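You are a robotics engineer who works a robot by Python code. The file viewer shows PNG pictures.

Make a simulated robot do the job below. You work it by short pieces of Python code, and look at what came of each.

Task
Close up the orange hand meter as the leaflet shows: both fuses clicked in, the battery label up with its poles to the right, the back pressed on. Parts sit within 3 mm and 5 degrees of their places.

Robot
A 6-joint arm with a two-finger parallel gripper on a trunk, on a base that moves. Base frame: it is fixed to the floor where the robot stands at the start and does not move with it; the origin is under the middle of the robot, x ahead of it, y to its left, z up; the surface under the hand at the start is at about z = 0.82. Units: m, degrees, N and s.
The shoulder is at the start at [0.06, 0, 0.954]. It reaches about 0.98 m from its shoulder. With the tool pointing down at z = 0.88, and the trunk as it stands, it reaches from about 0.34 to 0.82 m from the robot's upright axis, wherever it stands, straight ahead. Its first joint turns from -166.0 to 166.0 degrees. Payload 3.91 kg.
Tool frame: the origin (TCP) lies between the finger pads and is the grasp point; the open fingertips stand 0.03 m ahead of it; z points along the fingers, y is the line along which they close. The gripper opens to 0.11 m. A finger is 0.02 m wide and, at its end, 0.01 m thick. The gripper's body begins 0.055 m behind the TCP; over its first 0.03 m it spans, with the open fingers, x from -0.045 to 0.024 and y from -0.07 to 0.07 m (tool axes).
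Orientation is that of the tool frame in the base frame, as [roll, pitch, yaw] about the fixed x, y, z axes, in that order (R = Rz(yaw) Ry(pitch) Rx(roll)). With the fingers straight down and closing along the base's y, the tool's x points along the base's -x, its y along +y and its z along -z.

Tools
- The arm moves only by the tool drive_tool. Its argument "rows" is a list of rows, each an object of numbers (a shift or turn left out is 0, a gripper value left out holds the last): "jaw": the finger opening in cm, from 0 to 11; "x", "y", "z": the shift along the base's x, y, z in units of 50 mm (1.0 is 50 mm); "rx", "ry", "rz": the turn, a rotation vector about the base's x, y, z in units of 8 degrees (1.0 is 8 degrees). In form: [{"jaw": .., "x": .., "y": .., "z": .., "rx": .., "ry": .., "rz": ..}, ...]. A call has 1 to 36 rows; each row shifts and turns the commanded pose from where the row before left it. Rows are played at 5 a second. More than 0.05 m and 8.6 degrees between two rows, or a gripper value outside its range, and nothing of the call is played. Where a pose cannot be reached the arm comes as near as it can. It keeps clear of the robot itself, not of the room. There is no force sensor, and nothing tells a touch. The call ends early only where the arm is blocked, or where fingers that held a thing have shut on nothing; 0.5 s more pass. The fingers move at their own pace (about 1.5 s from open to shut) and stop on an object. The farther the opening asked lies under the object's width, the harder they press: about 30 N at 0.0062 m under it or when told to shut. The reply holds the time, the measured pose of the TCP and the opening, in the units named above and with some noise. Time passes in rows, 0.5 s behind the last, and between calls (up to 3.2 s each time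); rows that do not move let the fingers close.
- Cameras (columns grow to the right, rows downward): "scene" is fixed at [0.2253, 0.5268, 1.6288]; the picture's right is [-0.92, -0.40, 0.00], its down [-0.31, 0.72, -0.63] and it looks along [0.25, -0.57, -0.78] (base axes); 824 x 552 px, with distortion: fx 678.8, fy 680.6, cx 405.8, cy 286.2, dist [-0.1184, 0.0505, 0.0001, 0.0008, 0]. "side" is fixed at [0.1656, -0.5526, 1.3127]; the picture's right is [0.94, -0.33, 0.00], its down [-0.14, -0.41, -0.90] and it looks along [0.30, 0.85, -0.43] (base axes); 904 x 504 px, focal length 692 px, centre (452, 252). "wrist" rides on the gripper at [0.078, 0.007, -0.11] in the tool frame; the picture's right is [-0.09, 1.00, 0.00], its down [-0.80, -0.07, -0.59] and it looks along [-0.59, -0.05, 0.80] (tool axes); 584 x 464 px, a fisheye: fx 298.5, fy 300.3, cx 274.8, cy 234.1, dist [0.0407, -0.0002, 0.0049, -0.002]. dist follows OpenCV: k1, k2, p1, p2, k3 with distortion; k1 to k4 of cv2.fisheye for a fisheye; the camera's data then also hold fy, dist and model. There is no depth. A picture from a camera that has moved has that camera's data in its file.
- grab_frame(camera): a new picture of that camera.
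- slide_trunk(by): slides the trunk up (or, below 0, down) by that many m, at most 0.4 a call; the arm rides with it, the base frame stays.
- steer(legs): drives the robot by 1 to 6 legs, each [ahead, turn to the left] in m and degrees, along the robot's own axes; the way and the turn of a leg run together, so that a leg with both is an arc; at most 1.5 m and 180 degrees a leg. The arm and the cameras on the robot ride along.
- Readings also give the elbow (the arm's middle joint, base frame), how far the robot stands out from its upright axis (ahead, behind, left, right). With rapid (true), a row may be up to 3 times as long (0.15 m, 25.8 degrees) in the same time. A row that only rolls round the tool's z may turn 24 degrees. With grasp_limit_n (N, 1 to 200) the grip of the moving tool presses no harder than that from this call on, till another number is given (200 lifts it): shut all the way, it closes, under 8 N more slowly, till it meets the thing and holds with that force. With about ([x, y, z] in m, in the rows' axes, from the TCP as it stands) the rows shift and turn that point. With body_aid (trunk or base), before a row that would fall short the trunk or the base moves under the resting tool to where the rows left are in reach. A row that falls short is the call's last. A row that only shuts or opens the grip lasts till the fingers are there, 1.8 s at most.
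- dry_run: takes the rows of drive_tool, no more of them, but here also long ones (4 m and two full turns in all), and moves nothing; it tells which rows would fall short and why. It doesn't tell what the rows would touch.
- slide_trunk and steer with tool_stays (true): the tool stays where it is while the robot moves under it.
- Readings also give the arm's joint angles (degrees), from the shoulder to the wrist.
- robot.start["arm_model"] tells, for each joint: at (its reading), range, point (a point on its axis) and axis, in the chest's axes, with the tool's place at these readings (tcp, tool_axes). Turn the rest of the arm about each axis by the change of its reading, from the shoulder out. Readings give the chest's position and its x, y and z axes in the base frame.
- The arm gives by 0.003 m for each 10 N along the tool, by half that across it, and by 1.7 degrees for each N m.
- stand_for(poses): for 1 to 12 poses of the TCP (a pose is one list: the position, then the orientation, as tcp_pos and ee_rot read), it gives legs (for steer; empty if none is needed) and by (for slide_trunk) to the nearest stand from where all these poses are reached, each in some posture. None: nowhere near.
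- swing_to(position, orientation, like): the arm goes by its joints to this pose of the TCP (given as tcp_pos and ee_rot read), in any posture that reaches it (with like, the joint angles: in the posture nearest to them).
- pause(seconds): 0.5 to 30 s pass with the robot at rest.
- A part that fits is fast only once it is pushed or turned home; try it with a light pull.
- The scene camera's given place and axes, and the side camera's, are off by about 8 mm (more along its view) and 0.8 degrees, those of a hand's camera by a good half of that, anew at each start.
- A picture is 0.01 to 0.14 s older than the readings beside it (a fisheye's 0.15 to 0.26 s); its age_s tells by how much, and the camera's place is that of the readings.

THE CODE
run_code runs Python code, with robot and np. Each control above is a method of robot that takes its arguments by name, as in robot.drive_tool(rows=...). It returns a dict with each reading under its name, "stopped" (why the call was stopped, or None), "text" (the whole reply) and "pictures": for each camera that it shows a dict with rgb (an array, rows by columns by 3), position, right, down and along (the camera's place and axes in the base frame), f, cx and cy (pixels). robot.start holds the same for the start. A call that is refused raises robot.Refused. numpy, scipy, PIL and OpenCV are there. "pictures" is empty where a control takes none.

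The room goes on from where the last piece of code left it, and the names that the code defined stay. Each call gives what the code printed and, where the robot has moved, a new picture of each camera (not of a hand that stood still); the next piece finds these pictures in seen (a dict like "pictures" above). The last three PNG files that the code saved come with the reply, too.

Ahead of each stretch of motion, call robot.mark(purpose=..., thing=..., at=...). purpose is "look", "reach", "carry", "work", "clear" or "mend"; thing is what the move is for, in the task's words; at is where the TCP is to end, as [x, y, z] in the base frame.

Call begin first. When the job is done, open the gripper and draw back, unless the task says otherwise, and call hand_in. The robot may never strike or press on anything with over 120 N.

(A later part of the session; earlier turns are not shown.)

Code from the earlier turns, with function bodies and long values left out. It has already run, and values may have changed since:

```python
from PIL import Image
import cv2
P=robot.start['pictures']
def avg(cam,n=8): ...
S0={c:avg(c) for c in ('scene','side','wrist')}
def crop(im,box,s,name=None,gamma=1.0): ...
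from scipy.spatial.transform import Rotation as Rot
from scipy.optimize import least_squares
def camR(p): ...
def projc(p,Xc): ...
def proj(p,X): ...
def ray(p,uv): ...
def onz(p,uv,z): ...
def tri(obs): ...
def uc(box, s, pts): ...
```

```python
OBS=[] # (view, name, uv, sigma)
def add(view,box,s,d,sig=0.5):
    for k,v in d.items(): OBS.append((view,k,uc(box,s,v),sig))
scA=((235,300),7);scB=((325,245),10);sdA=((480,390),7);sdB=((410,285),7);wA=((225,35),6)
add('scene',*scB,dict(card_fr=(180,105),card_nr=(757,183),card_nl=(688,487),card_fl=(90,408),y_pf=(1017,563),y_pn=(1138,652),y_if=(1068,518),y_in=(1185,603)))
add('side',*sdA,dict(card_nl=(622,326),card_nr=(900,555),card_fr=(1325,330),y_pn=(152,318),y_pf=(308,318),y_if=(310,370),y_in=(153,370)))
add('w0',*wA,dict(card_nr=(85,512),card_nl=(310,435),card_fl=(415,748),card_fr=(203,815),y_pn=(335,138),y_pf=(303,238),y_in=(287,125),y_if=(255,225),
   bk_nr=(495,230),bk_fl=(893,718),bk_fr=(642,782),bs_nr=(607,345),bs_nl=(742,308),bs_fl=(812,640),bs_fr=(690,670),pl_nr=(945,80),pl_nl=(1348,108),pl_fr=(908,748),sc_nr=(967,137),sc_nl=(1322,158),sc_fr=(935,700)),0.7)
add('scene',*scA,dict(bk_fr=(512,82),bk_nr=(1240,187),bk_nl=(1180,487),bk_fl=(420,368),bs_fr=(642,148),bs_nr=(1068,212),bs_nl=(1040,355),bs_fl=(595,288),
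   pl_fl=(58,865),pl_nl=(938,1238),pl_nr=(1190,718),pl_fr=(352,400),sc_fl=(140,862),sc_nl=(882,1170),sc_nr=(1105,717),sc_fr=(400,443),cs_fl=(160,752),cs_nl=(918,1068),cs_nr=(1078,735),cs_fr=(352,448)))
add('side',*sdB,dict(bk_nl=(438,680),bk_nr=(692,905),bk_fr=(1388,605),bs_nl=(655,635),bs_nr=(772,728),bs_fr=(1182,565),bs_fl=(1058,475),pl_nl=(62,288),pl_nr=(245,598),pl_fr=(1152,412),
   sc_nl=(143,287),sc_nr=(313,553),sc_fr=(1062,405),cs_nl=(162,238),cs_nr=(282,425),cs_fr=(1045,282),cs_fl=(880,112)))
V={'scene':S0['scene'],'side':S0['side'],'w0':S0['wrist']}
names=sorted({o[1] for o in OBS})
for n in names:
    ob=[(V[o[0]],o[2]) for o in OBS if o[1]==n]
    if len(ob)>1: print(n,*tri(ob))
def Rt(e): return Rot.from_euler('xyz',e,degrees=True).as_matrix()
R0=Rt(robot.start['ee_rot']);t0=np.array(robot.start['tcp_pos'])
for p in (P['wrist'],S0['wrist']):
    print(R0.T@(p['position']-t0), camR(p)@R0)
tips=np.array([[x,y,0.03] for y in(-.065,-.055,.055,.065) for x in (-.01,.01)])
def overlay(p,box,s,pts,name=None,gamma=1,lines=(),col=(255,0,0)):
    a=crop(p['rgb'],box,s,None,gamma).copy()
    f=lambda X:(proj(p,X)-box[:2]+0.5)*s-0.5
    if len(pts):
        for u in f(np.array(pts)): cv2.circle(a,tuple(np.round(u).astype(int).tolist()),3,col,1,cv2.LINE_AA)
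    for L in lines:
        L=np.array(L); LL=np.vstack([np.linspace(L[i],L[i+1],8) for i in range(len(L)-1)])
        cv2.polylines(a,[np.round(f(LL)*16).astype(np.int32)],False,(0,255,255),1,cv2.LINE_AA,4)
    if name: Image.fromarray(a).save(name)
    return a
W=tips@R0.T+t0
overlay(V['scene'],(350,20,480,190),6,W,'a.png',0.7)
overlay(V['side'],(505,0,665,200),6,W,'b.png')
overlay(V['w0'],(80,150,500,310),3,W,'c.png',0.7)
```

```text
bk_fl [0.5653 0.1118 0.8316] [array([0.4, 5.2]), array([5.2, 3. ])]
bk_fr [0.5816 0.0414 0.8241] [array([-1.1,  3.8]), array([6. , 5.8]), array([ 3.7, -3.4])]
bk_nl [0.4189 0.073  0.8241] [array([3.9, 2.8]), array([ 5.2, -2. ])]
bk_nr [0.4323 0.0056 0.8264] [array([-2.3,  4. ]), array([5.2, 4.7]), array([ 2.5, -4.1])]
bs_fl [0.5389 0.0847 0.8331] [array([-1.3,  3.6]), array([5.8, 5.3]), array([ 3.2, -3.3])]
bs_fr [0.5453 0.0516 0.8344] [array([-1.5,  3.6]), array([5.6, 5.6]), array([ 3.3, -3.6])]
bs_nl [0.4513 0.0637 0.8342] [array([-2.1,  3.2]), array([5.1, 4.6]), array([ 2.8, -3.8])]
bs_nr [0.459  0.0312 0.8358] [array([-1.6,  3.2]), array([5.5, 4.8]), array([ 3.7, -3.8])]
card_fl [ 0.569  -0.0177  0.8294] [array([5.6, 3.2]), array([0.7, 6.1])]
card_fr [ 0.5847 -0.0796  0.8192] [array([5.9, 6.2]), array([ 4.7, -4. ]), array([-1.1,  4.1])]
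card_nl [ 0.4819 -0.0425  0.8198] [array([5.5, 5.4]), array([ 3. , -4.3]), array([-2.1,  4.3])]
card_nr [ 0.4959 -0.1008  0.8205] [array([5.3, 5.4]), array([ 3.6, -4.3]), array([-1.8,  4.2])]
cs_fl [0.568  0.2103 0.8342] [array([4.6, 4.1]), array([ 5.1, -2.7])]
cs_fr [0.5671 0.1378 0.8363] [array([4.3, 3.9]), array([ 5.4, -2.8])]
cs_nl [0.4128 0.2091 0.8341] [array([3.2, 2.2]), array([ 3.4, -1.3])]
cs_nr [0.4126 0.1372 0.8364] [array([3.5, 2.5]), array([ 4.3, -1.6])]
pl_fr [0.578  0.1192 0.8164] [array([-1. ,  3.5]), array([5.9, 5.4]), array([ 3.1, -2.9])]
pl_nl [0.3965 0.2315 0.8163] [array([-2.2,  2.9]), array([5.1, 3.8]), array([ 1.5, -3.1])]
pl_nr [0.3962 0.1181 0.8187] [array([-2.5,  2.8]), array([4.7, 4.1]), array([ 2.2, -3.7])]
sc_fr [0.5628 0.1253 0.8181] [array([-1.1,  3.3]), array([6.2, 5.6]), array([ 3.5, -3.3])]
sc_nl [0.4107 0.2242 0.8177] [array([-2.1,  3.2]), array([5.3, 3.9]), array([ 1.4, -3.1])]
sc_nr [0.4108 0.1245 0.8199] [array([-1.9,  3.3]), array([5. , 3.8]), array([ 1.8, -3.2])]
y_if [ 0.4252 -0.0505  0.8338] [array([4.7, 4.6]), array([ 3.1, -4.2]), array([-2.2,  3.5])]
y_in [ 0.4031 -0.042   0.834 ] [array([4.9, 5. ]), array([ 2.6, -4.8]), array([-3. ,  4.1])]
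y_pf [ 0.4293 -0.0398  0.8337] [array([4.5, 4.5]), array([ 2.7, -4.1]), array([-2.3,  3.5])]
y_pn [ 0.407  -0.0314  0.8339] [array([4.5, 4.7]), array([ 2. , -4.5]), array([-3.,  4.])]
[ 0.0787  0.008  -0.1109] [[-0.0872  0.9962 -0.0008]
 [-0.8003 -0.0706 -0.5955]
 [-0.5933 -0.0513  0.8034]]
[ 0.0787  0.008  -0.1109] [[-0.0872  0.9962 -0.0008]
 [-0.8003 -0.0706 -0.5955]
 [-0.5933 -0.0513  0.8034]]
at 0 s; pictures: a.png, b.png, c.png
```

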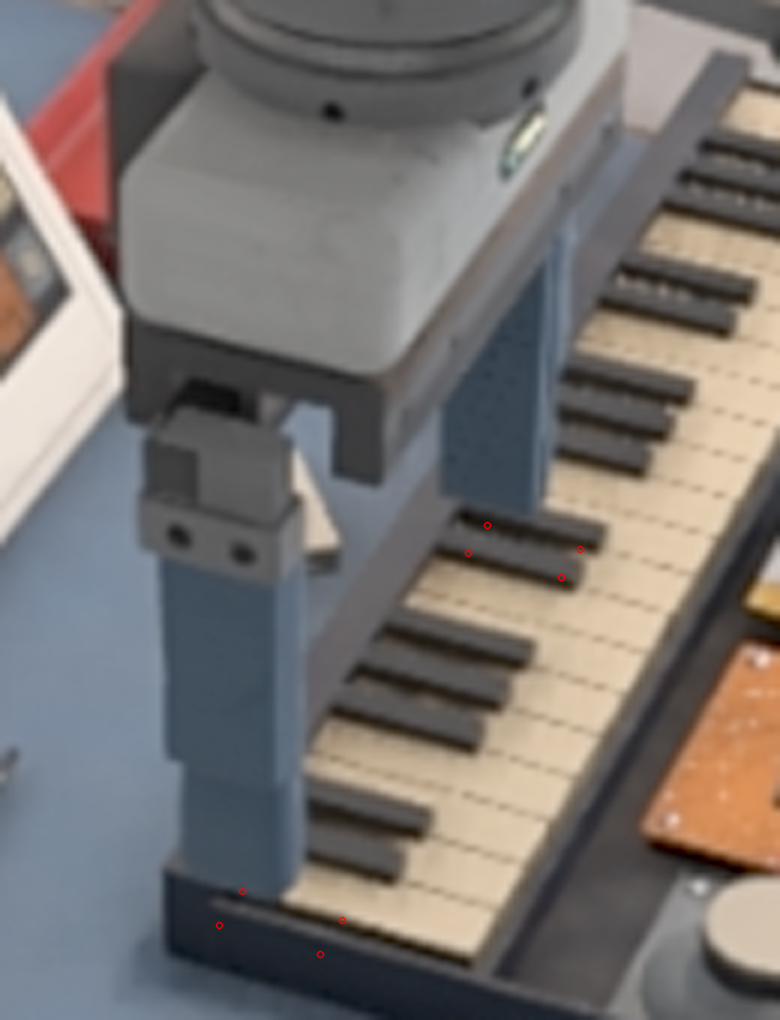

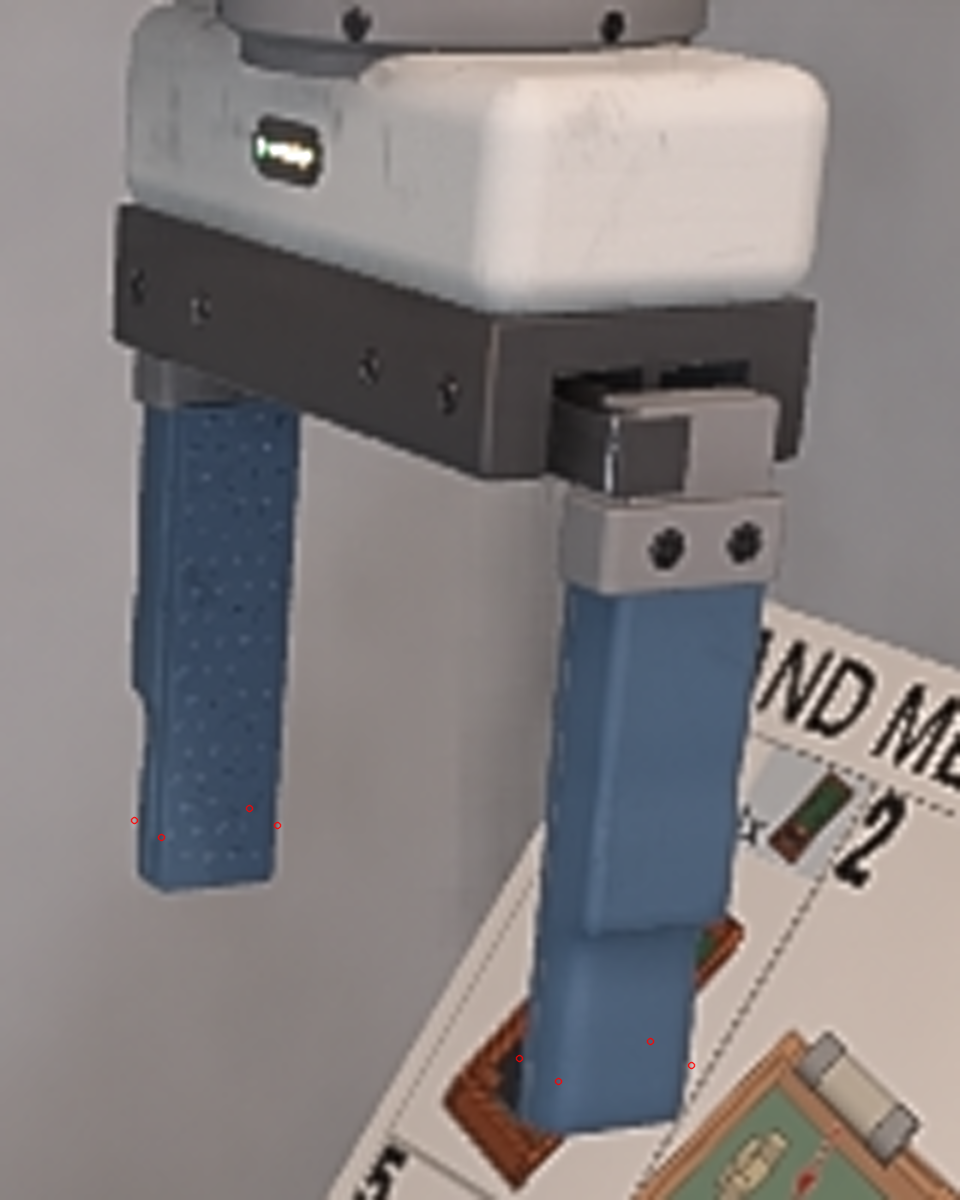

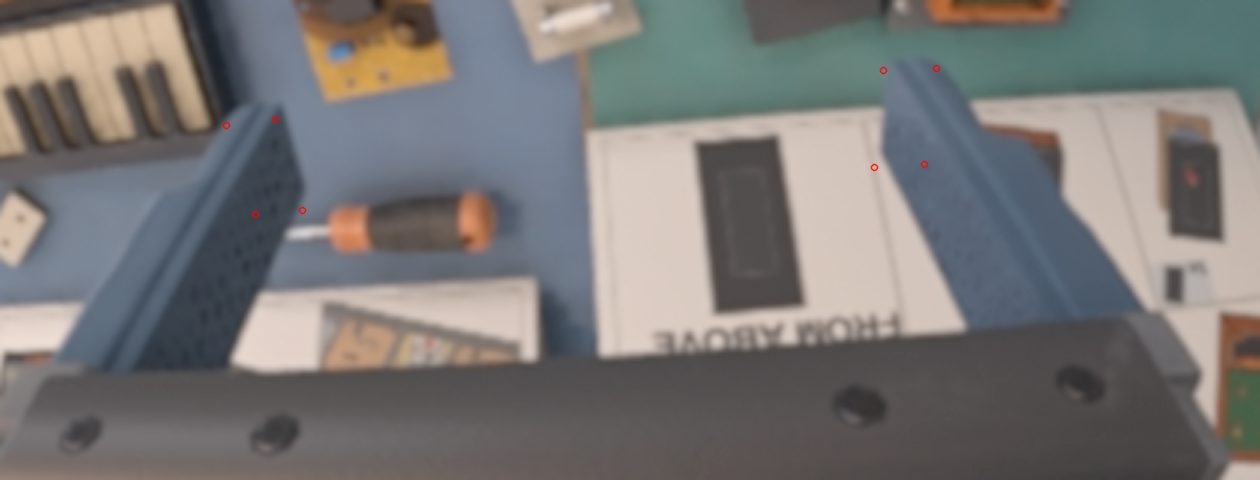

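```python
Rw0=Rot.from_matrix(np.array(robot.start['arm_model']['tool_axes']).T).as_matrix(); tw0=np.array([0.4543,-0.0395,1.1610])
Mt=Rw0.T@(V['w0']['position']-tw0); MR=camR(V['w0'])@Rw0
def toolpose(p):
    R=camR(p).T@MR; return R,p['position']-R@Mt
POSE={0:toolpose(V['w0'])}   # state index -> tool pose
TOBS=[] # (cam, state, name, uv, sig)
def addt(cam,st,box,s,d,sig=0.7):
    for k,v in d.items(): TOBS.append((cam,st,k,uc(box,s,v),sig))
TP={'Ri+':([.01,-.055,.03],.0005),'Ri-':([-.01,-.055,.03],.0005),'Li+':([.01,.055,.03],.0005),'Li-':([-.01,.055,.03],.0005),
    'Ro+':([.01,-.065,.03],.001),'Ro-':([-.01,-.065,.03],.001),'Lo+':([.01,.065,.03],.001),'Lo-':([-.01,.065,.03],.001),
    's1':([.024,.045,-.065],.02),'s2':([.024,.025,-.065],.02),'s3':([.024,-.025,-.065],.02),'s4':([.024,-.045,-.065],.02)}
addt('scene',0,(350,20),6,{'Ri-':(440,495),'Ri+':(532,520),'Lo-':(183,870),'Lo+':(283,902),'s2':(455,343),'s3':(567,190),'s4':(608,132)})
addt('side',0,(505,0),6,{'Li+':(160,892),'Li-':(273,880),'Ro+':(550,1137),'Ro-':(680,1120),'Ri+':(518,1112),'s1':(137,287),'s2':(200,307),'s3':(370,368),'s4':(447,396)})
addt('wrist',0,(80,150),3,{'Ri+':(280,103),'Ri-':(305,190),'Li+':(890,58),'Li-':(882,150),'s1':(1080,383),'s2':(860,405),'s3':(275,433),'s4':(80,433)},1.0)
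LEVEL=[['card_fr','card_nr','card_nl','card_fl'],['bk_fr','bk_nr','bk_nl','bk_fl'],['bs_fr','bs_nr','bs_nl','bs_fl'],['pl_fr','pl_nr','pl_nl','pl_fl'],['sc_fr','sc_nr','sc_nl','sc_fl'],['cs_fr','cs_nr','cs_nl','cs_fl'],['y_pf','y_pn','y_in','y_if']]
RECT=list(LEVEL)
def setcam(p,R,t):
    q=dict(p); q['right'],q['down'],q['along']=R; q['position']=t; return q
def adj(p,d):
    R=camR(p); return setcam(p,Rot.from_rotvec(d[3:]).as_matrix()@R,p['position']+R.T@d[:3])
X={}
def BA(verbose=True):
    global CAM,C,X,TX,DP
    names=sorted({o[1] for o in OBS}); tn=sorted({o[2] for o in TOBS}); sts=sorted(POSE)
    for n in names:
        if n not in X:
            ob=[(C[o[0]] if 'C' in globals() and o[0] in C else V[o[0]],o[2]) for o in OBS if o[1]==n]
            X[n]=onz(ob[0][0],ob[0][1],0.825)[0]
    x0=np.r_[np.zeros(18+6*len(sts)),np.ravel([X[n] for n in names]),np.ravel([TP[n][0] for n in tn])]
    views=sorted({o[0] for o in OBS})
    G={v:([names.index(o[1]) for o in OBS if o[0]==v],np.array([o[2] for o in OBS if o[0]==v]),np.array([o[3] for o in OBS if o[0]==v])) for v in views}
    tv=sorted({o[:2] for o in TOBS})
    TG={v:([tn.index(o[2]) for o in TOBS if o[:2]==v],np.array([o[3] for o in TOBS if o[:2]==v]),np.array([o[4] for o in TOBS if o[:2]==v])) for v in tv}
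    def unpack(x):
        c={'scene':adj(V['scene'],x[:6]),'side':adj(V['side'],x[6:12])}
        dp=x[18:18+6*len(sts)].reshape(-1,6); po={}
        for s,d in zip(sts,dp):
            R,t=POSE[s]; R=Rot.from_rotvec(d[3:]).as_matrix()@R; t=t+d[:3]; po[s]=(R,t)
            if 'w%d'%s in V: c['w%d'%s]=adj(setcam(V['w%d'%s],MR@R.T,t+R@Mt),x[12:18])
        k=18+6*len(sts)
        return c,po,dp,x[k:k+3*len(names)].reshape(-1,3),x[k+3*len(names):].reshape(-1,3)
    def res(x,rep=False):
        c,po,dp,W,T=unpack(x); r=[]
        for v,(i,uv,sg) in G.items():
            e=proj(c[v],W[i])-uv; r.append((e/sg[:,None]).ravel())
            if rep: print(v,'rms %.2f'%np.sqrt((e**2).mean()),[(names[a],np.round(b,1).tolist()) for a,b,s in zip(i,e,sg) if np.abs(b).max()>2*s])
        for (cam,s),(i,uv,sg) in TG.items():
            R,t=po[s]; e=proj(c[cam if cam!='wrist' else 'w%d'%s],T[i]@R.T+t)-uv; r.append((e/sg[:,None]).ravel())
            if rep: print('tool',cam,s,'rms %.2f'%np.sqrt((e**2).mean()),[(tn[a],np.round(b,1).tolist()) for a,b,s in zip(i,e,sg) if np.abs(b).max()>2*s])
        r.append(x[:18]/np.r_[[.006,.006,.01,.01,.01,.01]*2,[.003,.003,.005,.006,.006,.006]])
        r.append((dp/np.r_[[.0002]*3,[.0007]*3]).ravel())
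        for j,n in enumerate(tn): r.append((T[j]-TP[n][0])/TP[n][1])
        s=T[[tn.index('s%d'%i) for i in (1,2,3,4)]]
        r.append(np.r_[s[:,0]-s[:,0].mean(),s[:,2]-s[:,2].mean(),s[0,1]+s[3,1],s[1,1]+s[2,1]]/.0003)
        for L in LEVEL:
            z=W[[names.index(n) for n in L],2]; r.append((z-z.mean())/.0002)
        for L in RECT:
            q=W[[names.index(n) for n in L],:2]; r.append(np.r_[q[0]+q[2]-q[1]-q[3],np.linalg.norm(q[0]-q[2])-np.linalg.norm(q[1]-q[3])]/.0004)
        return np.concatenate(r)
    s=least_squares(res,x0,x_scale=0.001,loss='soft_l1',f_scale=2)
    C,po,DP,W,T=unpack(s.x); CAM=s.x[:18]; X.update(dict(zip(names,W))); TX=dict(zip(tn,T))
    sd=np.sqrt(np.diag(np.linalg.pinv(s.jac.T@s.jac)))
    res(s.x,True); print(CAM.reshape(3,6)); print('sd',sd[:18].reshape(3,6)); print(DP)
    k=18+6*len(sts)
    if verbose:
        for j,n in enumerate(names): print(n,X[n],sd[k+3*j:k+3*j+3])
        for n in tn: print(n,TX[n])
BA()
```

```text
scene rms 0.24 []
side rms 0.24 []
w0 rms 0.34 []
tool scene 0 rms 0.21 []
tool side 0 rms 0.21 []
tool wrist 0 rms 0.41 []
[[-0.0007 -0.0002  0.0202  0.0082 -0.01    0.0018]
 [-0.0005 -0.0044 -0.0023 -0.0067  0.0005  0.0016]
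 [-0.0003  0.0022 -0.0018  0.0053 -0.0025  0.0052]]
sd [[0.0027 0.0026 0.0049 0.0032 0.0035 0.0029]
 [0.0024 0.0018 0.0039 0.0029 0.0035 0.0024]
 [0.0003 0.0005 0.001  0.0027 0.0028 0.0029]]
[[-0.      0.     -0.      0.0001 -0.      0.    ]]
bk_fl [0.5598 0.1116 0.8315] [0.0016 0.0015 0.0023]
bk_fr [0.5761 0.0429 0.8315] [0.0015 0.0013 0.0023]
bk_nl [0.4133 0.077  0.8315] [0.001  0.0014 0.0023]
bk_nr [0.4296 0.0082 0.8315] [0.001  0.0011 0.0023]
bs_fl [0.5335 0.0856 0.841 ] [0.0014 0.0014 0.0023]
bs_fr [0.5408 0.0533 0.841 ] [0.0013 0.0013 0.0023]
bs_nl [0.4479 0.0656 0.8409] [0.001  0.0013 0.0023]
bs_nr [0.4554 0.0335 0.841 ] [0.001  0.0012 0.0023]
card_fl [ 0.5659 -0.0183  0.8246] [0.0015 0.0011 0.0024]
card_fr [ 0.58   -0.0763  0.8247] [0.0015 0.0011 0.0024]
card_nl [ 0.4788 -0.0396  0.8246] [0.0011 0.0011 0.0024]
card_nr [ 0.4929 -0.0975  0.8247] [0.0011 0.0011 0.0024]
cs_fl [0.5584 0.2099 0.8448] [0.0017 0.002  0.0023]
cs_fr [0.5582 0.1393 0.8448] [0.0016 0.0016 0.0023]
cs_nl [0.4069 0.2103 0.8448] [0.0012 0.002  0.0023]
cs_nr [0.4068 0.1399 0.8449] [0.0011 0.0016 0.0023]
pl_fl [0.5719 0.2303 0.8252] [0.0018 0.0021 0.0025]
pl_fr [0.5719 0.1194 0.8252] [0.0017 0.0016 0.0025]
pl_nl [0.3934 0.2303 0.8252] [0.0013 0.0021 0.0025]
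pl_nr [0.3934 0.1193 0.8252] [0.0011 0.0015 0.0025]
sc_fl [0.5573 0.2237 0.8266] [0.0017 0.0021 0.0024]
sc_fr [0.5573 0.1257 0.8266] [0.0016 0.0016 0.0024]
sc_nl [0.4076 0.2235 0.8266] [0.0013 0.0021 0.0024]
sc_nr [0.4078 0.1256 0.8266] [0.0011 0.0016 0.0024]
y_if [ 0.4227 -0.0473  0.8379] [0.001  0.001  0.0023]
y_in [ 0.4009 -0.0392  0.8379] [0.0009 0.001  0.0023]
y_pf [ 0.4267 -0.0368  0.8379] [0.0009 0.001  0.0023]
y_pn [ 0.4049 -0.0286  0.8379] [0.0009 0.001  0.0023]
Li+ [0.0098 0.0552 0.03  ]
Li- [-0.0098  0.0553  0.0301]
Lo+ [0.0097 0.065  0.0298]
Lo- [-0.0099  0.0647  0.0297]
Ri+ [ 0.0097 -0.0551  0.0299]
Ri- [-0.0098 -0.0552  0.0301]
Ro+ [ 0.0102 -0.0649  0.0299]
Ro- [-0.0096 -0.0647  0.0299]
s1 [ 0.023   0.0451 -0.0633]
s2 [ 0.023   0.0248 -0.0633]
s3 [ 0.0231 -0.0248 -0.0632]
s4 [ 0.0231 -0.0452 -0.0631]
at 0 s; pictures: none, as the robot has not moved
```

```python
def T2(sc=None,sd=None,w=None,a=scB,b=sdA):
    ob=[]
    if sc: ob.append((C['scene'],uc(*a,sc)))
    if sd: ob.append((C['side'],uc(*b,sd)))
    if w: ob.append((C['w0'],uc(*wA,w)))
    return tri(ob)
print('big left end',T2((245,325),(1000,140),(357,705)))
print('big right end',T2((305,130),(1175,272),(208,750)))
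print('small far end',T2((425,328),(925,275),(283,622)))
print('small near end',T2((635,298),(832,390)))
print('saddleR',T2((545,205),(962,355)),T2((622,210),(900,385)))
print('saddleL',T2((510,322),(842,265)),T2((590,335),(782,292)))
print('clip big L',T2((355,735),(785,205),(1190,625),scA,sdB))
print('clip small L',T2((570,810),(590,243),(1197,463),scA,sdB))
print('clip small R',T2((635,695),(640,315),(1110,463),scA,sdB))
print('leaflet',tri([(C['scene'],np.array((309,257))),(C['side'],np.array((692,414)))]),tri([(C['scene'],np.array((190,93))),(C['side'],np.array((848,179)))]),tri([(C['scene'],np.array((155,503))),(C['side'],np.array((525,262)))]))
def ortho(p,xr,yr,z,res=0.0001,gamma=1,grid=0.01):
    xs=np.arange(xr[1],xr[0],-res); ys=np.arange(yr[1],yr[0],-res)
    Y,Xx=np.meshgrid(ys,xs); uv=proj(p,np.c_[Xx.ravel(),Y.ravel(),np.full(Y.size,z)]).reshape(*Y.shape,2).astype(np.float32)
    a=cv2.remap(p['rgb'],uv[...,0],uv[...,1],cv2.INTER_CUBIC)
    a=(255*(a/255.)**gamma).astype(np.uint8)
    if grid:
        for x in np.arange(np.ceil(xr[0]/grid),xr[1]/grid)*grid:
            i=int(round((xr[1]-x)/res)); cv2.putText(a,'%.2f'%x,(0,i),0,0.4,(255,255,0))
            for y in np.arange(np.ceil(yr[0]/grid),yr[1]/grid)*grid:
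                j=int(round((yr[1]-y)/res)); cv2.drawMarker(a,(j,i),(255,255,0),0,5); cv2.putText(a,'%.2f'%y,(j-15,12),0,0.4,(255,255,0))
    return a
Image.fromarray(np.hstack([ortho(C[v],(.47,.59),(-.1,-.015),0.828,0.00015) for v in ('scene','side','w0')])).save('a.png')
Image.fromarray(np.hstack([ortho(C[v],(.39,.575),(.125,.225),0.835,0.0002,0.7) for v in ('scene','side','w0')])).save('b.png')
```

```text
big left end (array([ 0.5473, -0.0329,  0.8368]), [array([-0.2, -0.1]), array([-0.7,  0.1]), array([-0.2,  0.3])])
big right end (array([ 0.5554, -0.0709,  0.8376]), [array([ 0.1, -0.6]), array([0.4, 0.5]), array([ 0.7, -0.3])])
small far end (array([ 0.5257, -0.0494,  0.8286]), [array([ 0.1, -0.3]), array([0. , 0.3]), array([0.4, 0. ])])
small near end (array([ 0.4994, -0.0668,  0.8282]), [array([0., 0.]), array([ 0., -0.])])
saddleR (array([ 0.5169, -0.073 ,  0.8348]), [array([-0., -0.]), array([-0.1,  0. ])]) (array([ 0.5051, -0.076 ,  0.8353]), [array([0.3, 0.2]), array([ 0.5, -0.2])])
saddleL (array([ 0.5112, -0.0495,  0.8355]), [array([0.4, 0.4]), array([ 0.7, -0.3])]) (array([ 0.4994, -0.052 ,  0.8354]), [array([0.4, 0.4]), array([ 0.7, -0.3])])
clip big L (array([0.5297, 0.191 , 0.8399]), [array([-0.5,  0.2]), array([ 0.3, -0.6]), array([-0.5, -0.7])])
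clip small L (array([0.4864, 0.1882, 0.8401]), [array([-0.2, -0.2]), array([-0.3,  0.2]), array([0.1, 0. ])])
clip small R (array([0.4865, 0.1627, 0.8396]), [array([-0.4,  0.1]), array([ 0.1, -0.4]), array([-0.4, -0.4])])
leaflet (array([ 0.6263, -0.0528,  0.8248]), [array([-0.3, -0.3]), array([-0.5,  0.3])]) (array([ 0.7727, -0.0518,  1.0851]), [array([0.1, 0.2]), array([ 0.2, -0.2])]) (array([0.6158, 0.3657, 0.8238]), [array([-0.1, -0.1]), array([-0.1,  0.1])])
at 0 s; pictures: a.png, b.png
```

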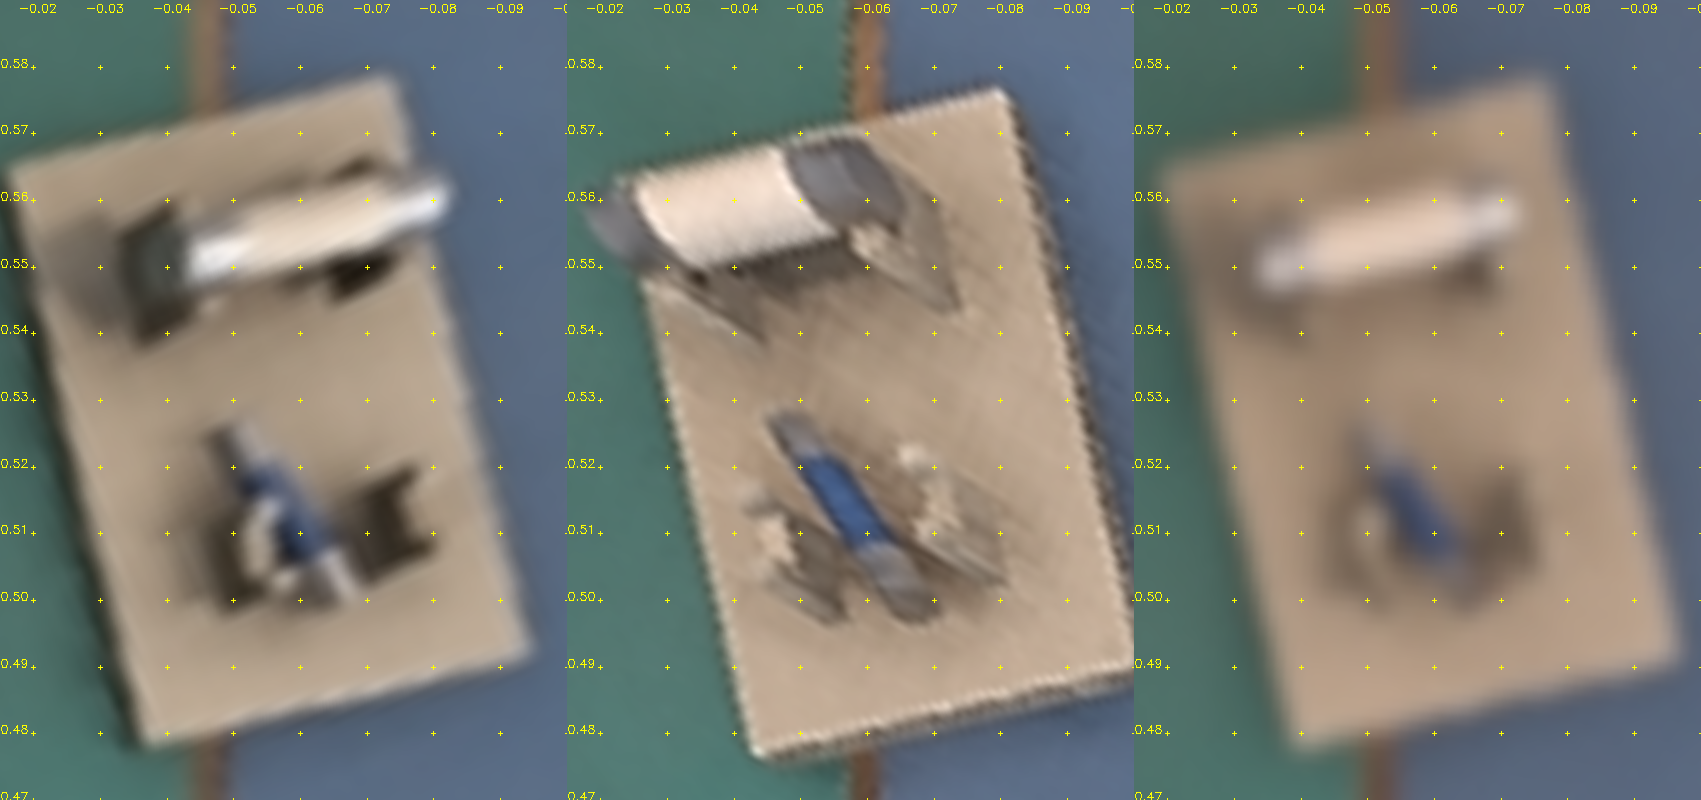

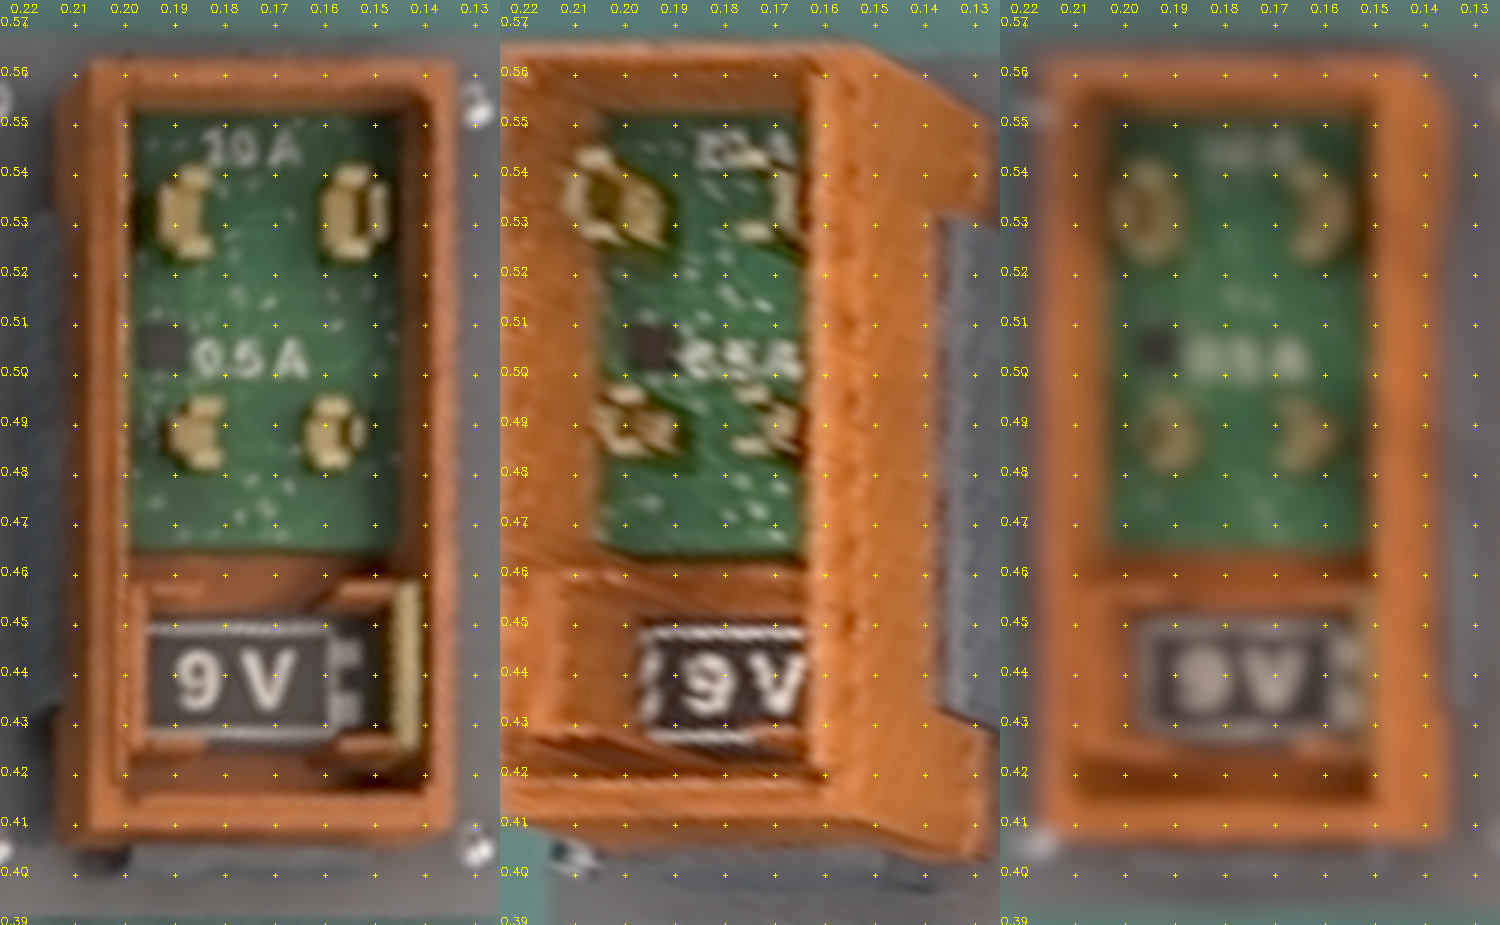

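```python
RD=np.diag([-1.,1,-1])
def Rpsi(psi): return Rot.from_euler('z',psi,degrees=True).as_matrix()@RD
cmd=dict(p=tw0.copy(),psi=0.0,jaw=11.0)
LOG=[]
def prof(n,a=0.3):
    t=(np.arange(n)+0.5)/n; v=np.minimum(1,np.minimum(t,1-t)/a); v=np.sin(v*np.pi/2); return np.cumsum(v)/v.sum()
def mkrows(pts,psis,jaws):
    rows=[];p=cmd['p'];ps=cmd['psi']
    for q,a,j in zip(pts,psis,jaws):
        d=(np.array(q)-p)/0.05; r=dict(x=float(d[0]),y=float(d[1]),z=float(d[2]),rz=float((a-ps)/8))
        if j is not None: r['jaw']=float(j)
        rows.append(r);p=np.array(q);ps=a
    return rows
def line(to,psi=None,n=6,jaw=None,frm=None,psi0=None):
    frm=cmd['p'] if frm is None else np.array(frm); psi0=cmd['psi'] if psi0 is None else psi0
    psi=psi0 if psi is None else psi; s=prof(n)
    return [frm+(np.array(to)-frm)*k for k in s],[psi0+(psi-psi0)*k for k in s],[jaw]*n
def play(pts,psis,jaws,dry=False,**kw):
    rows=mkrows(pts,psis,jaws)
    if dry:
        print(len(rows),max(np.linalg.norm([r['x'],r['y'],r['z']]) for r in rows),max(abs(r['rz']) for r in rows)); print(robot.dry_run(rows=rows)['text']); return
    r=robot.drive_tool(rows=rows,**kw)
    cmd['p']=np.array(pts[-1]);cmd['psi']=psis[-1]
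    for j in jaws:
        if j is not None: cmd['jaw']=j
    print('stopped',r['stopped'],'t',r['t'],'cmd',cmd,'\n tcp',r['tcp_pos'],r['ee_rot'],'open',r['opening'],'joints',r['joint angles'],'chest',r['chest position'])
    if 'wrist' in r['pictures']:
        R,t=toolpose(r['pictures']['wrist']); print(' camtool',t,'err mm',(t-cmd['p'])*1000,'rot err',Rot.from_matrix(R@Rpsi(cmd['psi']).T).as_rotvec(degrees=True))
    if r['stopped']: print(r['text'])
    LOG.append((dict(cmd),r)); return r
ST={0:S0}
def snap(n=6):
    k=max(ST)+1; ST[k]={c:avg(c,n) for c in ('scene','side','wrist')}
    V['w%d'%k]=ST[k]['wrist']; R,t=toolpose(ST[k]['wrist']); ST[k]['pose']=(R,t)
    C['w%d'%k]=adj(ST[k]['wrist'],CAM[12:18])
    print('state',k,t,'err mm',(t-cmd['p'])*1000,Rot.from_matrix(R@Rpsi(cmd['psi']).T).as_rotvec(degrees=True)); return k
def cam(c,k):
    if c=='wrist': return C['w%d'%k] if 'w%d'%k in C else adj(ST[k]['wrist'],CAM[12:18])
    q=dict(C[c]); q['rgb']=ST[k][c]['rgb']; return q
goal=np.array([0.5513,-0.052,0.915])
pts,psis,jaws=line(goal,103.7,18,2.6)
# finish the sideways part a little before the descent ends
s=np.r_[prof(15),1,1,1]
for i in range(18): pts[i][:2]=cmd['p'][:2]+(goal[:2]-cmd['p'][:2])*s[i]
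play(pts,psis,jaws,dry=True)
robot.mark(purpose='reach',thing='big fuse',at=[0.5513,-0.052,0.863])
r=play(pts,psis,jaws)
k=snap()
```

```text
18 0.38658642285899586 0.919405990098916
every row is in reach
stopped None t 4.0 cmd {'p': array([ 0.5513, -0.052 ,  0.915 ]), 'psi': np.float64(103.7), 'jaw': 2.6} 
 tcp [0.5509, -0.0535, 0.9131] [179.8, 0.2, -76.5] open 0.0254 joints [6.2, 20.9, 0.0, 106.7, 0.2, 52.7, -109.8] chest [-0.0005, -0.0003, 0.9547]
state 1 [ 0.5506 -0.0535  0.9145] err mm [-0.7027 -1.4529 -0.4724] [ 0.149   0.1704 -0.2741]
at 4 s; pictures: scene, wrist, side
```

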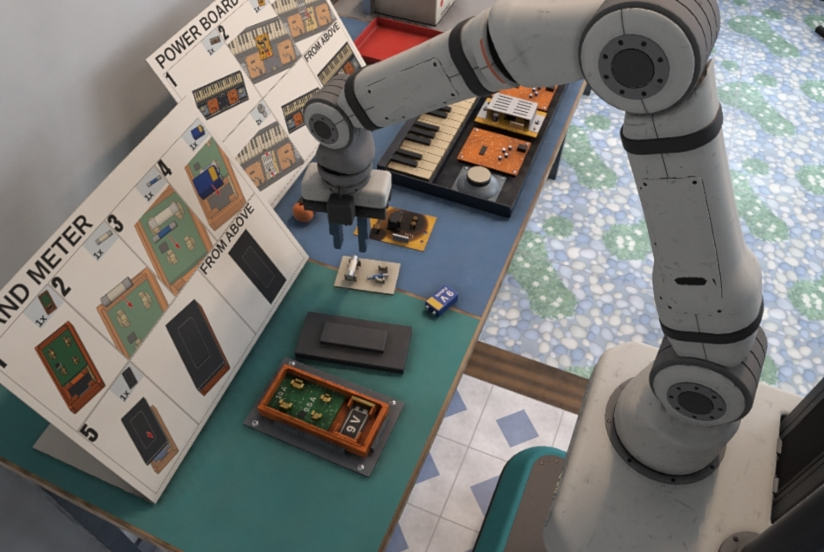

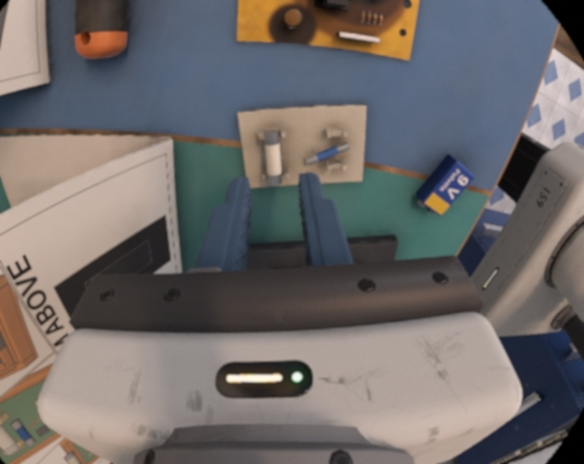

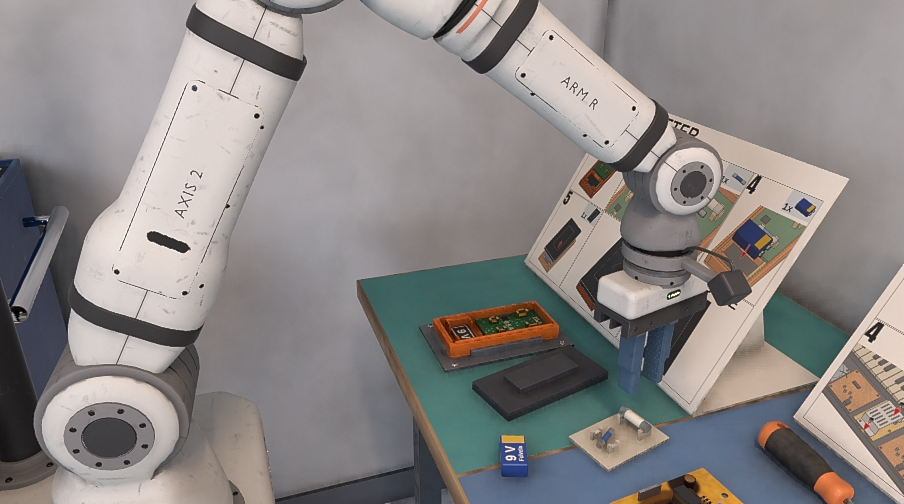

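```python
def fing(k,op,pose=None):
    R,t=ST[k]['pose'] if pose is None else pose; L=[]
    for s in(-1,1):
        a,b=s*op/2,s*(op/2+.01)
        L.append(np.array([[.01,a,.03],[-.01,a,.03],[-.01,b,.03],[.01,b,.03],[.01,a,.03],[.01,a,.01]])@R.T+t)
    return L
R,t=ST[1]['pose']; sp=[TX['s%d'%i]@R.T+t for i in (1,2,3,4)]
overlay(cam('wrist',1),(220,90,490,230),6,list(X.values())+[p for L in fing(1,.026) for p in L[:2]],'a.png',0.8)
overlay(cam('side',1),(580,270,720,440),7,sp+[p for L in fing(1,.026) for p in L[:4]],'b.png',0.7)
overlay(cam('scene',1),(295,160,405,300),8,[p for L in fing(1,.026) for p in L[:4]],'c.png',0.7)
for i in range(3): print(toolpose(robot.grab_frame(camera='wrist')['pictures']['wrist'])[1])
```

```text
[ 0.5506 -0.0535  0.9145]
[ 0.5506 -0.0535  0.9145]
[ 0.5506 -0.0535  0.9145]
at 4 s; pictures: a.png, b.png, c.png
```

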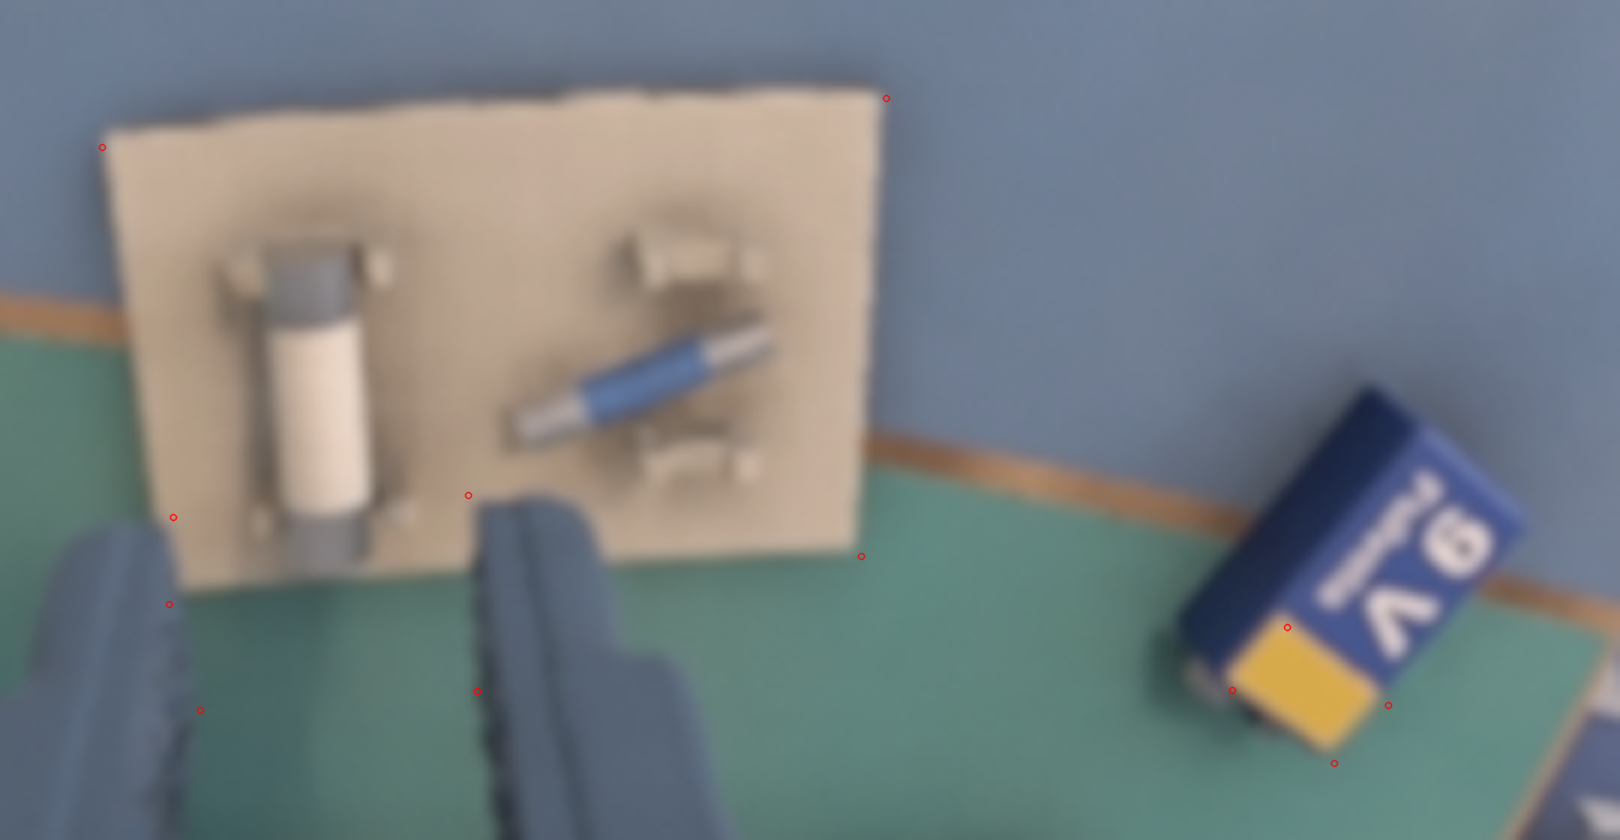

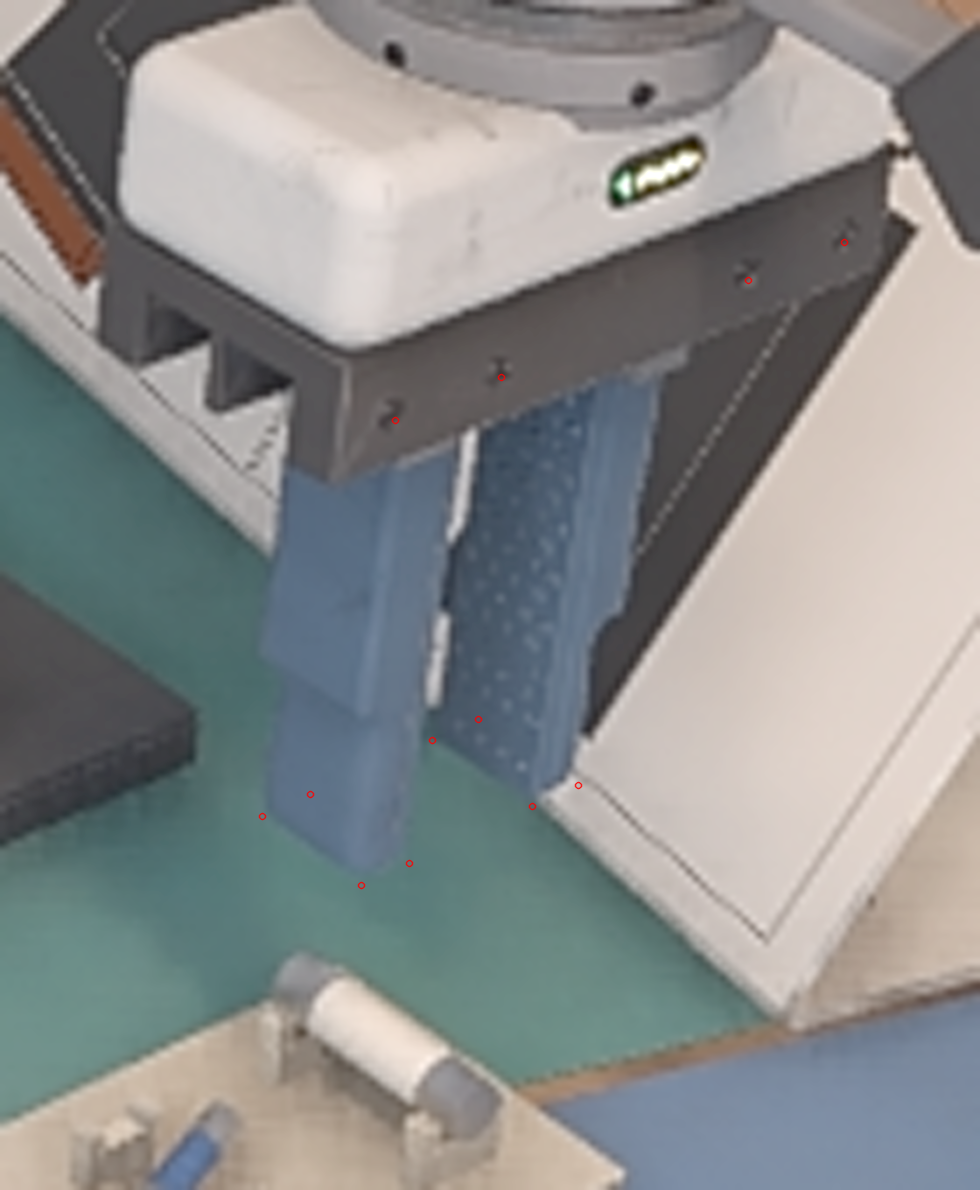

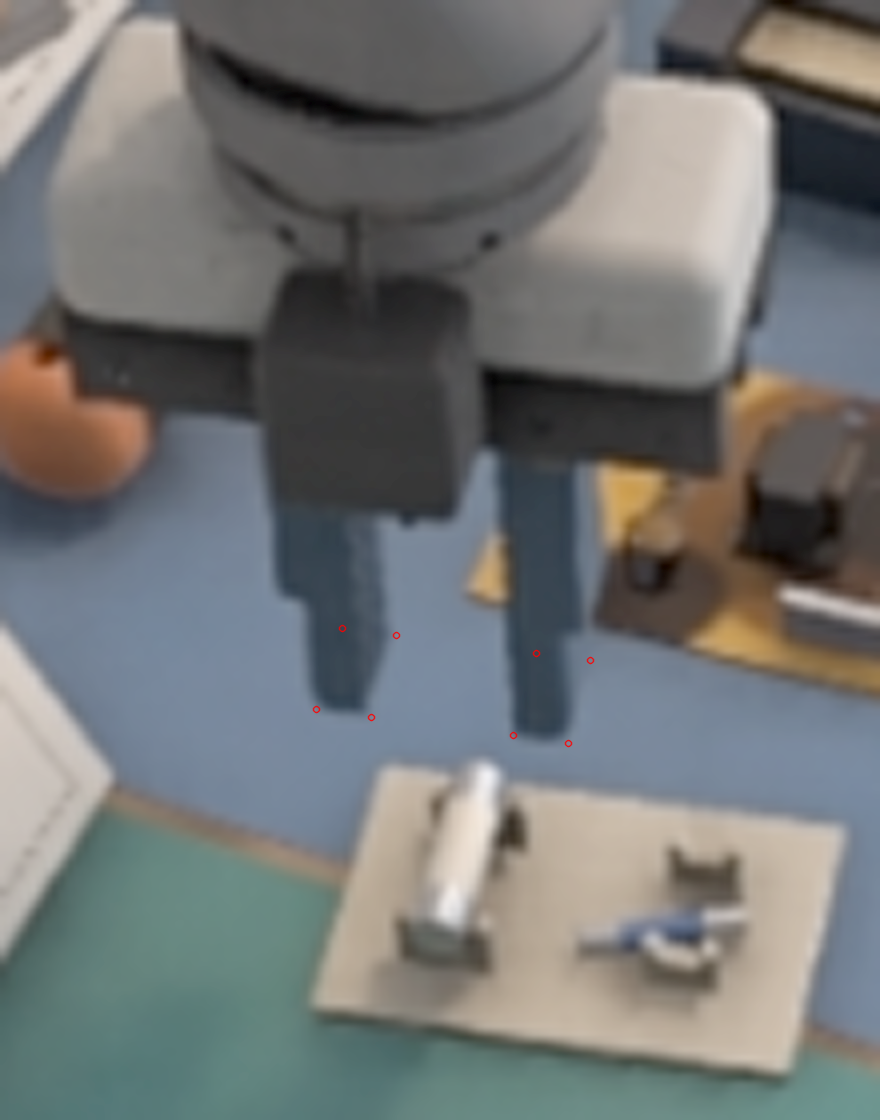

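```python
POSE[1]=ST[1]['pose']
w1=((220,90),6)
add('w1',*w1,dict(card_fr=(103,133),card_nr=(883,90),card_nl=(856,548),y_if=(1283,614),y_in=(1381,692),y_pn=(1328,752),y_pf=(1227,679),
    sf_f=(515,428),sf_n=(772,334),sb_f=(586,403),sb_n=(704,360),bw_r=(314,322),bw_l=(324,508)),0.6)
add('side',*sdA,dict(sf_f=(925,275),sf_n=(832,390),sb_f=(902,302),sb_n=(862,355),bw_r=(1132,232),bw_l=(1032,165)),0.8)
add('scene',*scB,dict(sf_f=(425,328),sf_n=(635,298),sb_f=(478,320),sb_n=(580,304)),0.8)
for n,y in (('R',-1),('L',1)):
    for m,x in (('+',1),('-',-1)):
        TP[n+'i26'+m]=([x*.0097,y*.0133,.0298],.0004)
addt('side',1,(580,270),7,{'s1':(391,414),'s2':(499,370),'s3':(747,273),'s4':(843,235),'Ri26+':(533,799),'Ri26-':(432,733),'Li26+':(403,857)},0.5)
addt('scene',1,(295,160),8,{'Ri26-':(366,713),'Li26-':(515,735)},0.6)
addt('wrist',1,*w1,{'Ri26+':(168,522),'Li26+':(476,501)},0.8)
BA()
```

```text
scene rms 0.24 []
side rms 0.30 []
w0 rms 0.34 []
w1 rms 0.19 []
tool scene 0 rms 0.19 []
tool scene 1 rms 0.24 []
tool side 0 rms 0.20 []
tool side 1 rms 0.19 []
tool wrist 0 rms 0.51 []
tool wrist 1 rms 0.32 []
[[-0.0007  0.001   0.0178  0.0073 -0.01    0.001 ]
 [-0.0016 -0.0046 -0.0047 -0.0057 -0.0007  0.0024]
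 [-0.0002  0.0021 -0.0026  0.0068 -0.0014  0.005 ]]
sd [[0.0021 0.0024 0.002  0.0025 0.0022 0.0025]
 [0.0017 0.0015 0.0014 0.0022 0.0026 0.0017]
 [0.0003 0.0004 0.0006 0.0015 0.0017 0.0027]]
[[-0.0001 -0.     -0.0001 -0.0001  0.0001  0.0001]
 [ 0.0001  0.      0.0001  0.0001  0.0002 -0.0001]]
bk_fl [0.5606 0.1116 0.8303] [0.0007 0.0007 0.0007]
bk_fr [0.5768 0.0427 0.8303] [0.0006 0.0006 0.0007]
bk_nl [0.4134 0.0769 0.8303] [0.0006 0.0007 0.0007]
bk_nr [0.4297 0.0079 0.8303] [0.0005 0.0006 0.0007]
bs_fl [0.5341 0.0855 0.8397] [0.0006 0.0006 0.0007]
bs_fr [0.5415 0.0532 0.8398] [0.0006 0.0006 0.0007]
bs_nl [0.4481 0.0656 0.8397] [0.0006 0.0006 0.0007]
bs_nr [0.4557 0.0333 0.8398] [0.0005 0.0006 0.0007]
bw_l [ 0.5494 -0.0403  0.8364] [0.0005 0.0009 0.0016]
bw_r [ 0.5538 -0.0633  0.8385] [0.0005 0.0007 0.0014]
card_fl [ 0.5666 -0.019   0.8235] [0.0005 0.0005 0.0006]
card_fr [ 0.5805 -0.0773  0.8235] [0.0004 0.0004 0.0006]
card_nl [ 0.4792 -0.04    0.8235] [0.0004 0.0005 0.0006]
card_nr [ 0.4931 -0.0982  0.8235] [0.0004 0.0004 0.0006]
cs_fl [0.5592 0.2102 0.8434] [0.0009 0.0009 0.0008]
cs_fr [0.5589 0.1395 0.8435] [0.0008 0.0008 0.0008]
cs_nl [0.4071 0.2108 0.8434] [0.0009 0.0009 0.0008]
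cs_nr [0.4069 0.1401 0.8435] [0.0007 0.0008 0.0008]
pl_fl [0.5728 0.2307 0.8238] [0.001  0.0009 0.0008]
pl_fr [0.5727 0.1194 0.8238] [0.0007 0.0007 0.0008]
pl_nl [0.3936 0.2308 0.8237] [0.0009 0.0009 0.0008]
pl_nr [0.3935 0.1195 0.8238] [0.0007 0.0008 0.0008]
sb_f [ 0.5196 -0.0544  0.8274] [0.0005 0.0006 0.001 ]
sb_n [ 0.507  -0.0628  0.8279] [0.0005 0.0006 0.001 ]
sc_fl [0.5581 0.2241 0.8252] [0.001  0.0009 0.0008]
sc_fr [0.5581 0.1258 0.8252] [0.0007 0.0007 0.0008]
sc_nl [0.4078 0.224  0.8252] [0.0009 0.0009 0.0008]
sc_nr [0.4079 0.1257 0.8252] [0.0007 0.0007 0.0008]
sf_f [ 0.5271 -0.0495  0.8268] [0.0005 0.0006 0.001 ]
sf_n [ 0.4995 -0.0673  0.8272] [0.0005 0.0006 0.0009]
y_if [ 0.4228 -0.0479  0.8365] [0.0004 0.0005 0.0005]
y_in [ 0.4011 -0.0397  0.8365] [0.0004 0.0006 0.0005]
y_pf [ 0.4268 -0.0372  0.8366] [0.0004 0.0005 0.0005]
y_pn [ 0.4051 -0.029   0.8365] [0.0004 0.0005 0.0005]
Li+ [0.0098 0.0553 0.03  ]
Li- [-0.0099  0.0554  0.0301]
Li26+ [0.0097 0.0134 0.0298]
Li26- [-0.0098  0.0133  0.0298]
Lo+ [0.0097 0.065  0.0299]
Lo- [-0.0099  0.0647  0.0297]
Ri+ [ 0.0098 -0.0553  0.0299]
Ri- [-0.0097 -0.0553  0.03  ]
Ri26+ [ 0.0099 -0.0135  0.0298]
Ri26- [-0.0097 -0.0134  0.0298]
Ro+ [ 0.0101 -0.0649  0.0299]
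Ro- [-0.0097 -0.0648  0.0299]
s1 [ 0.0231  0.0454 -0.0637]
s2 [ 0.0232  0.0249 -0.0638]
s3 [ 0.0233 -0.0249 -0.0636]
s4 [ 0.0233 -0.0454 -0.0636]
at 4 s; pictures: none, as the robot has not moved
```

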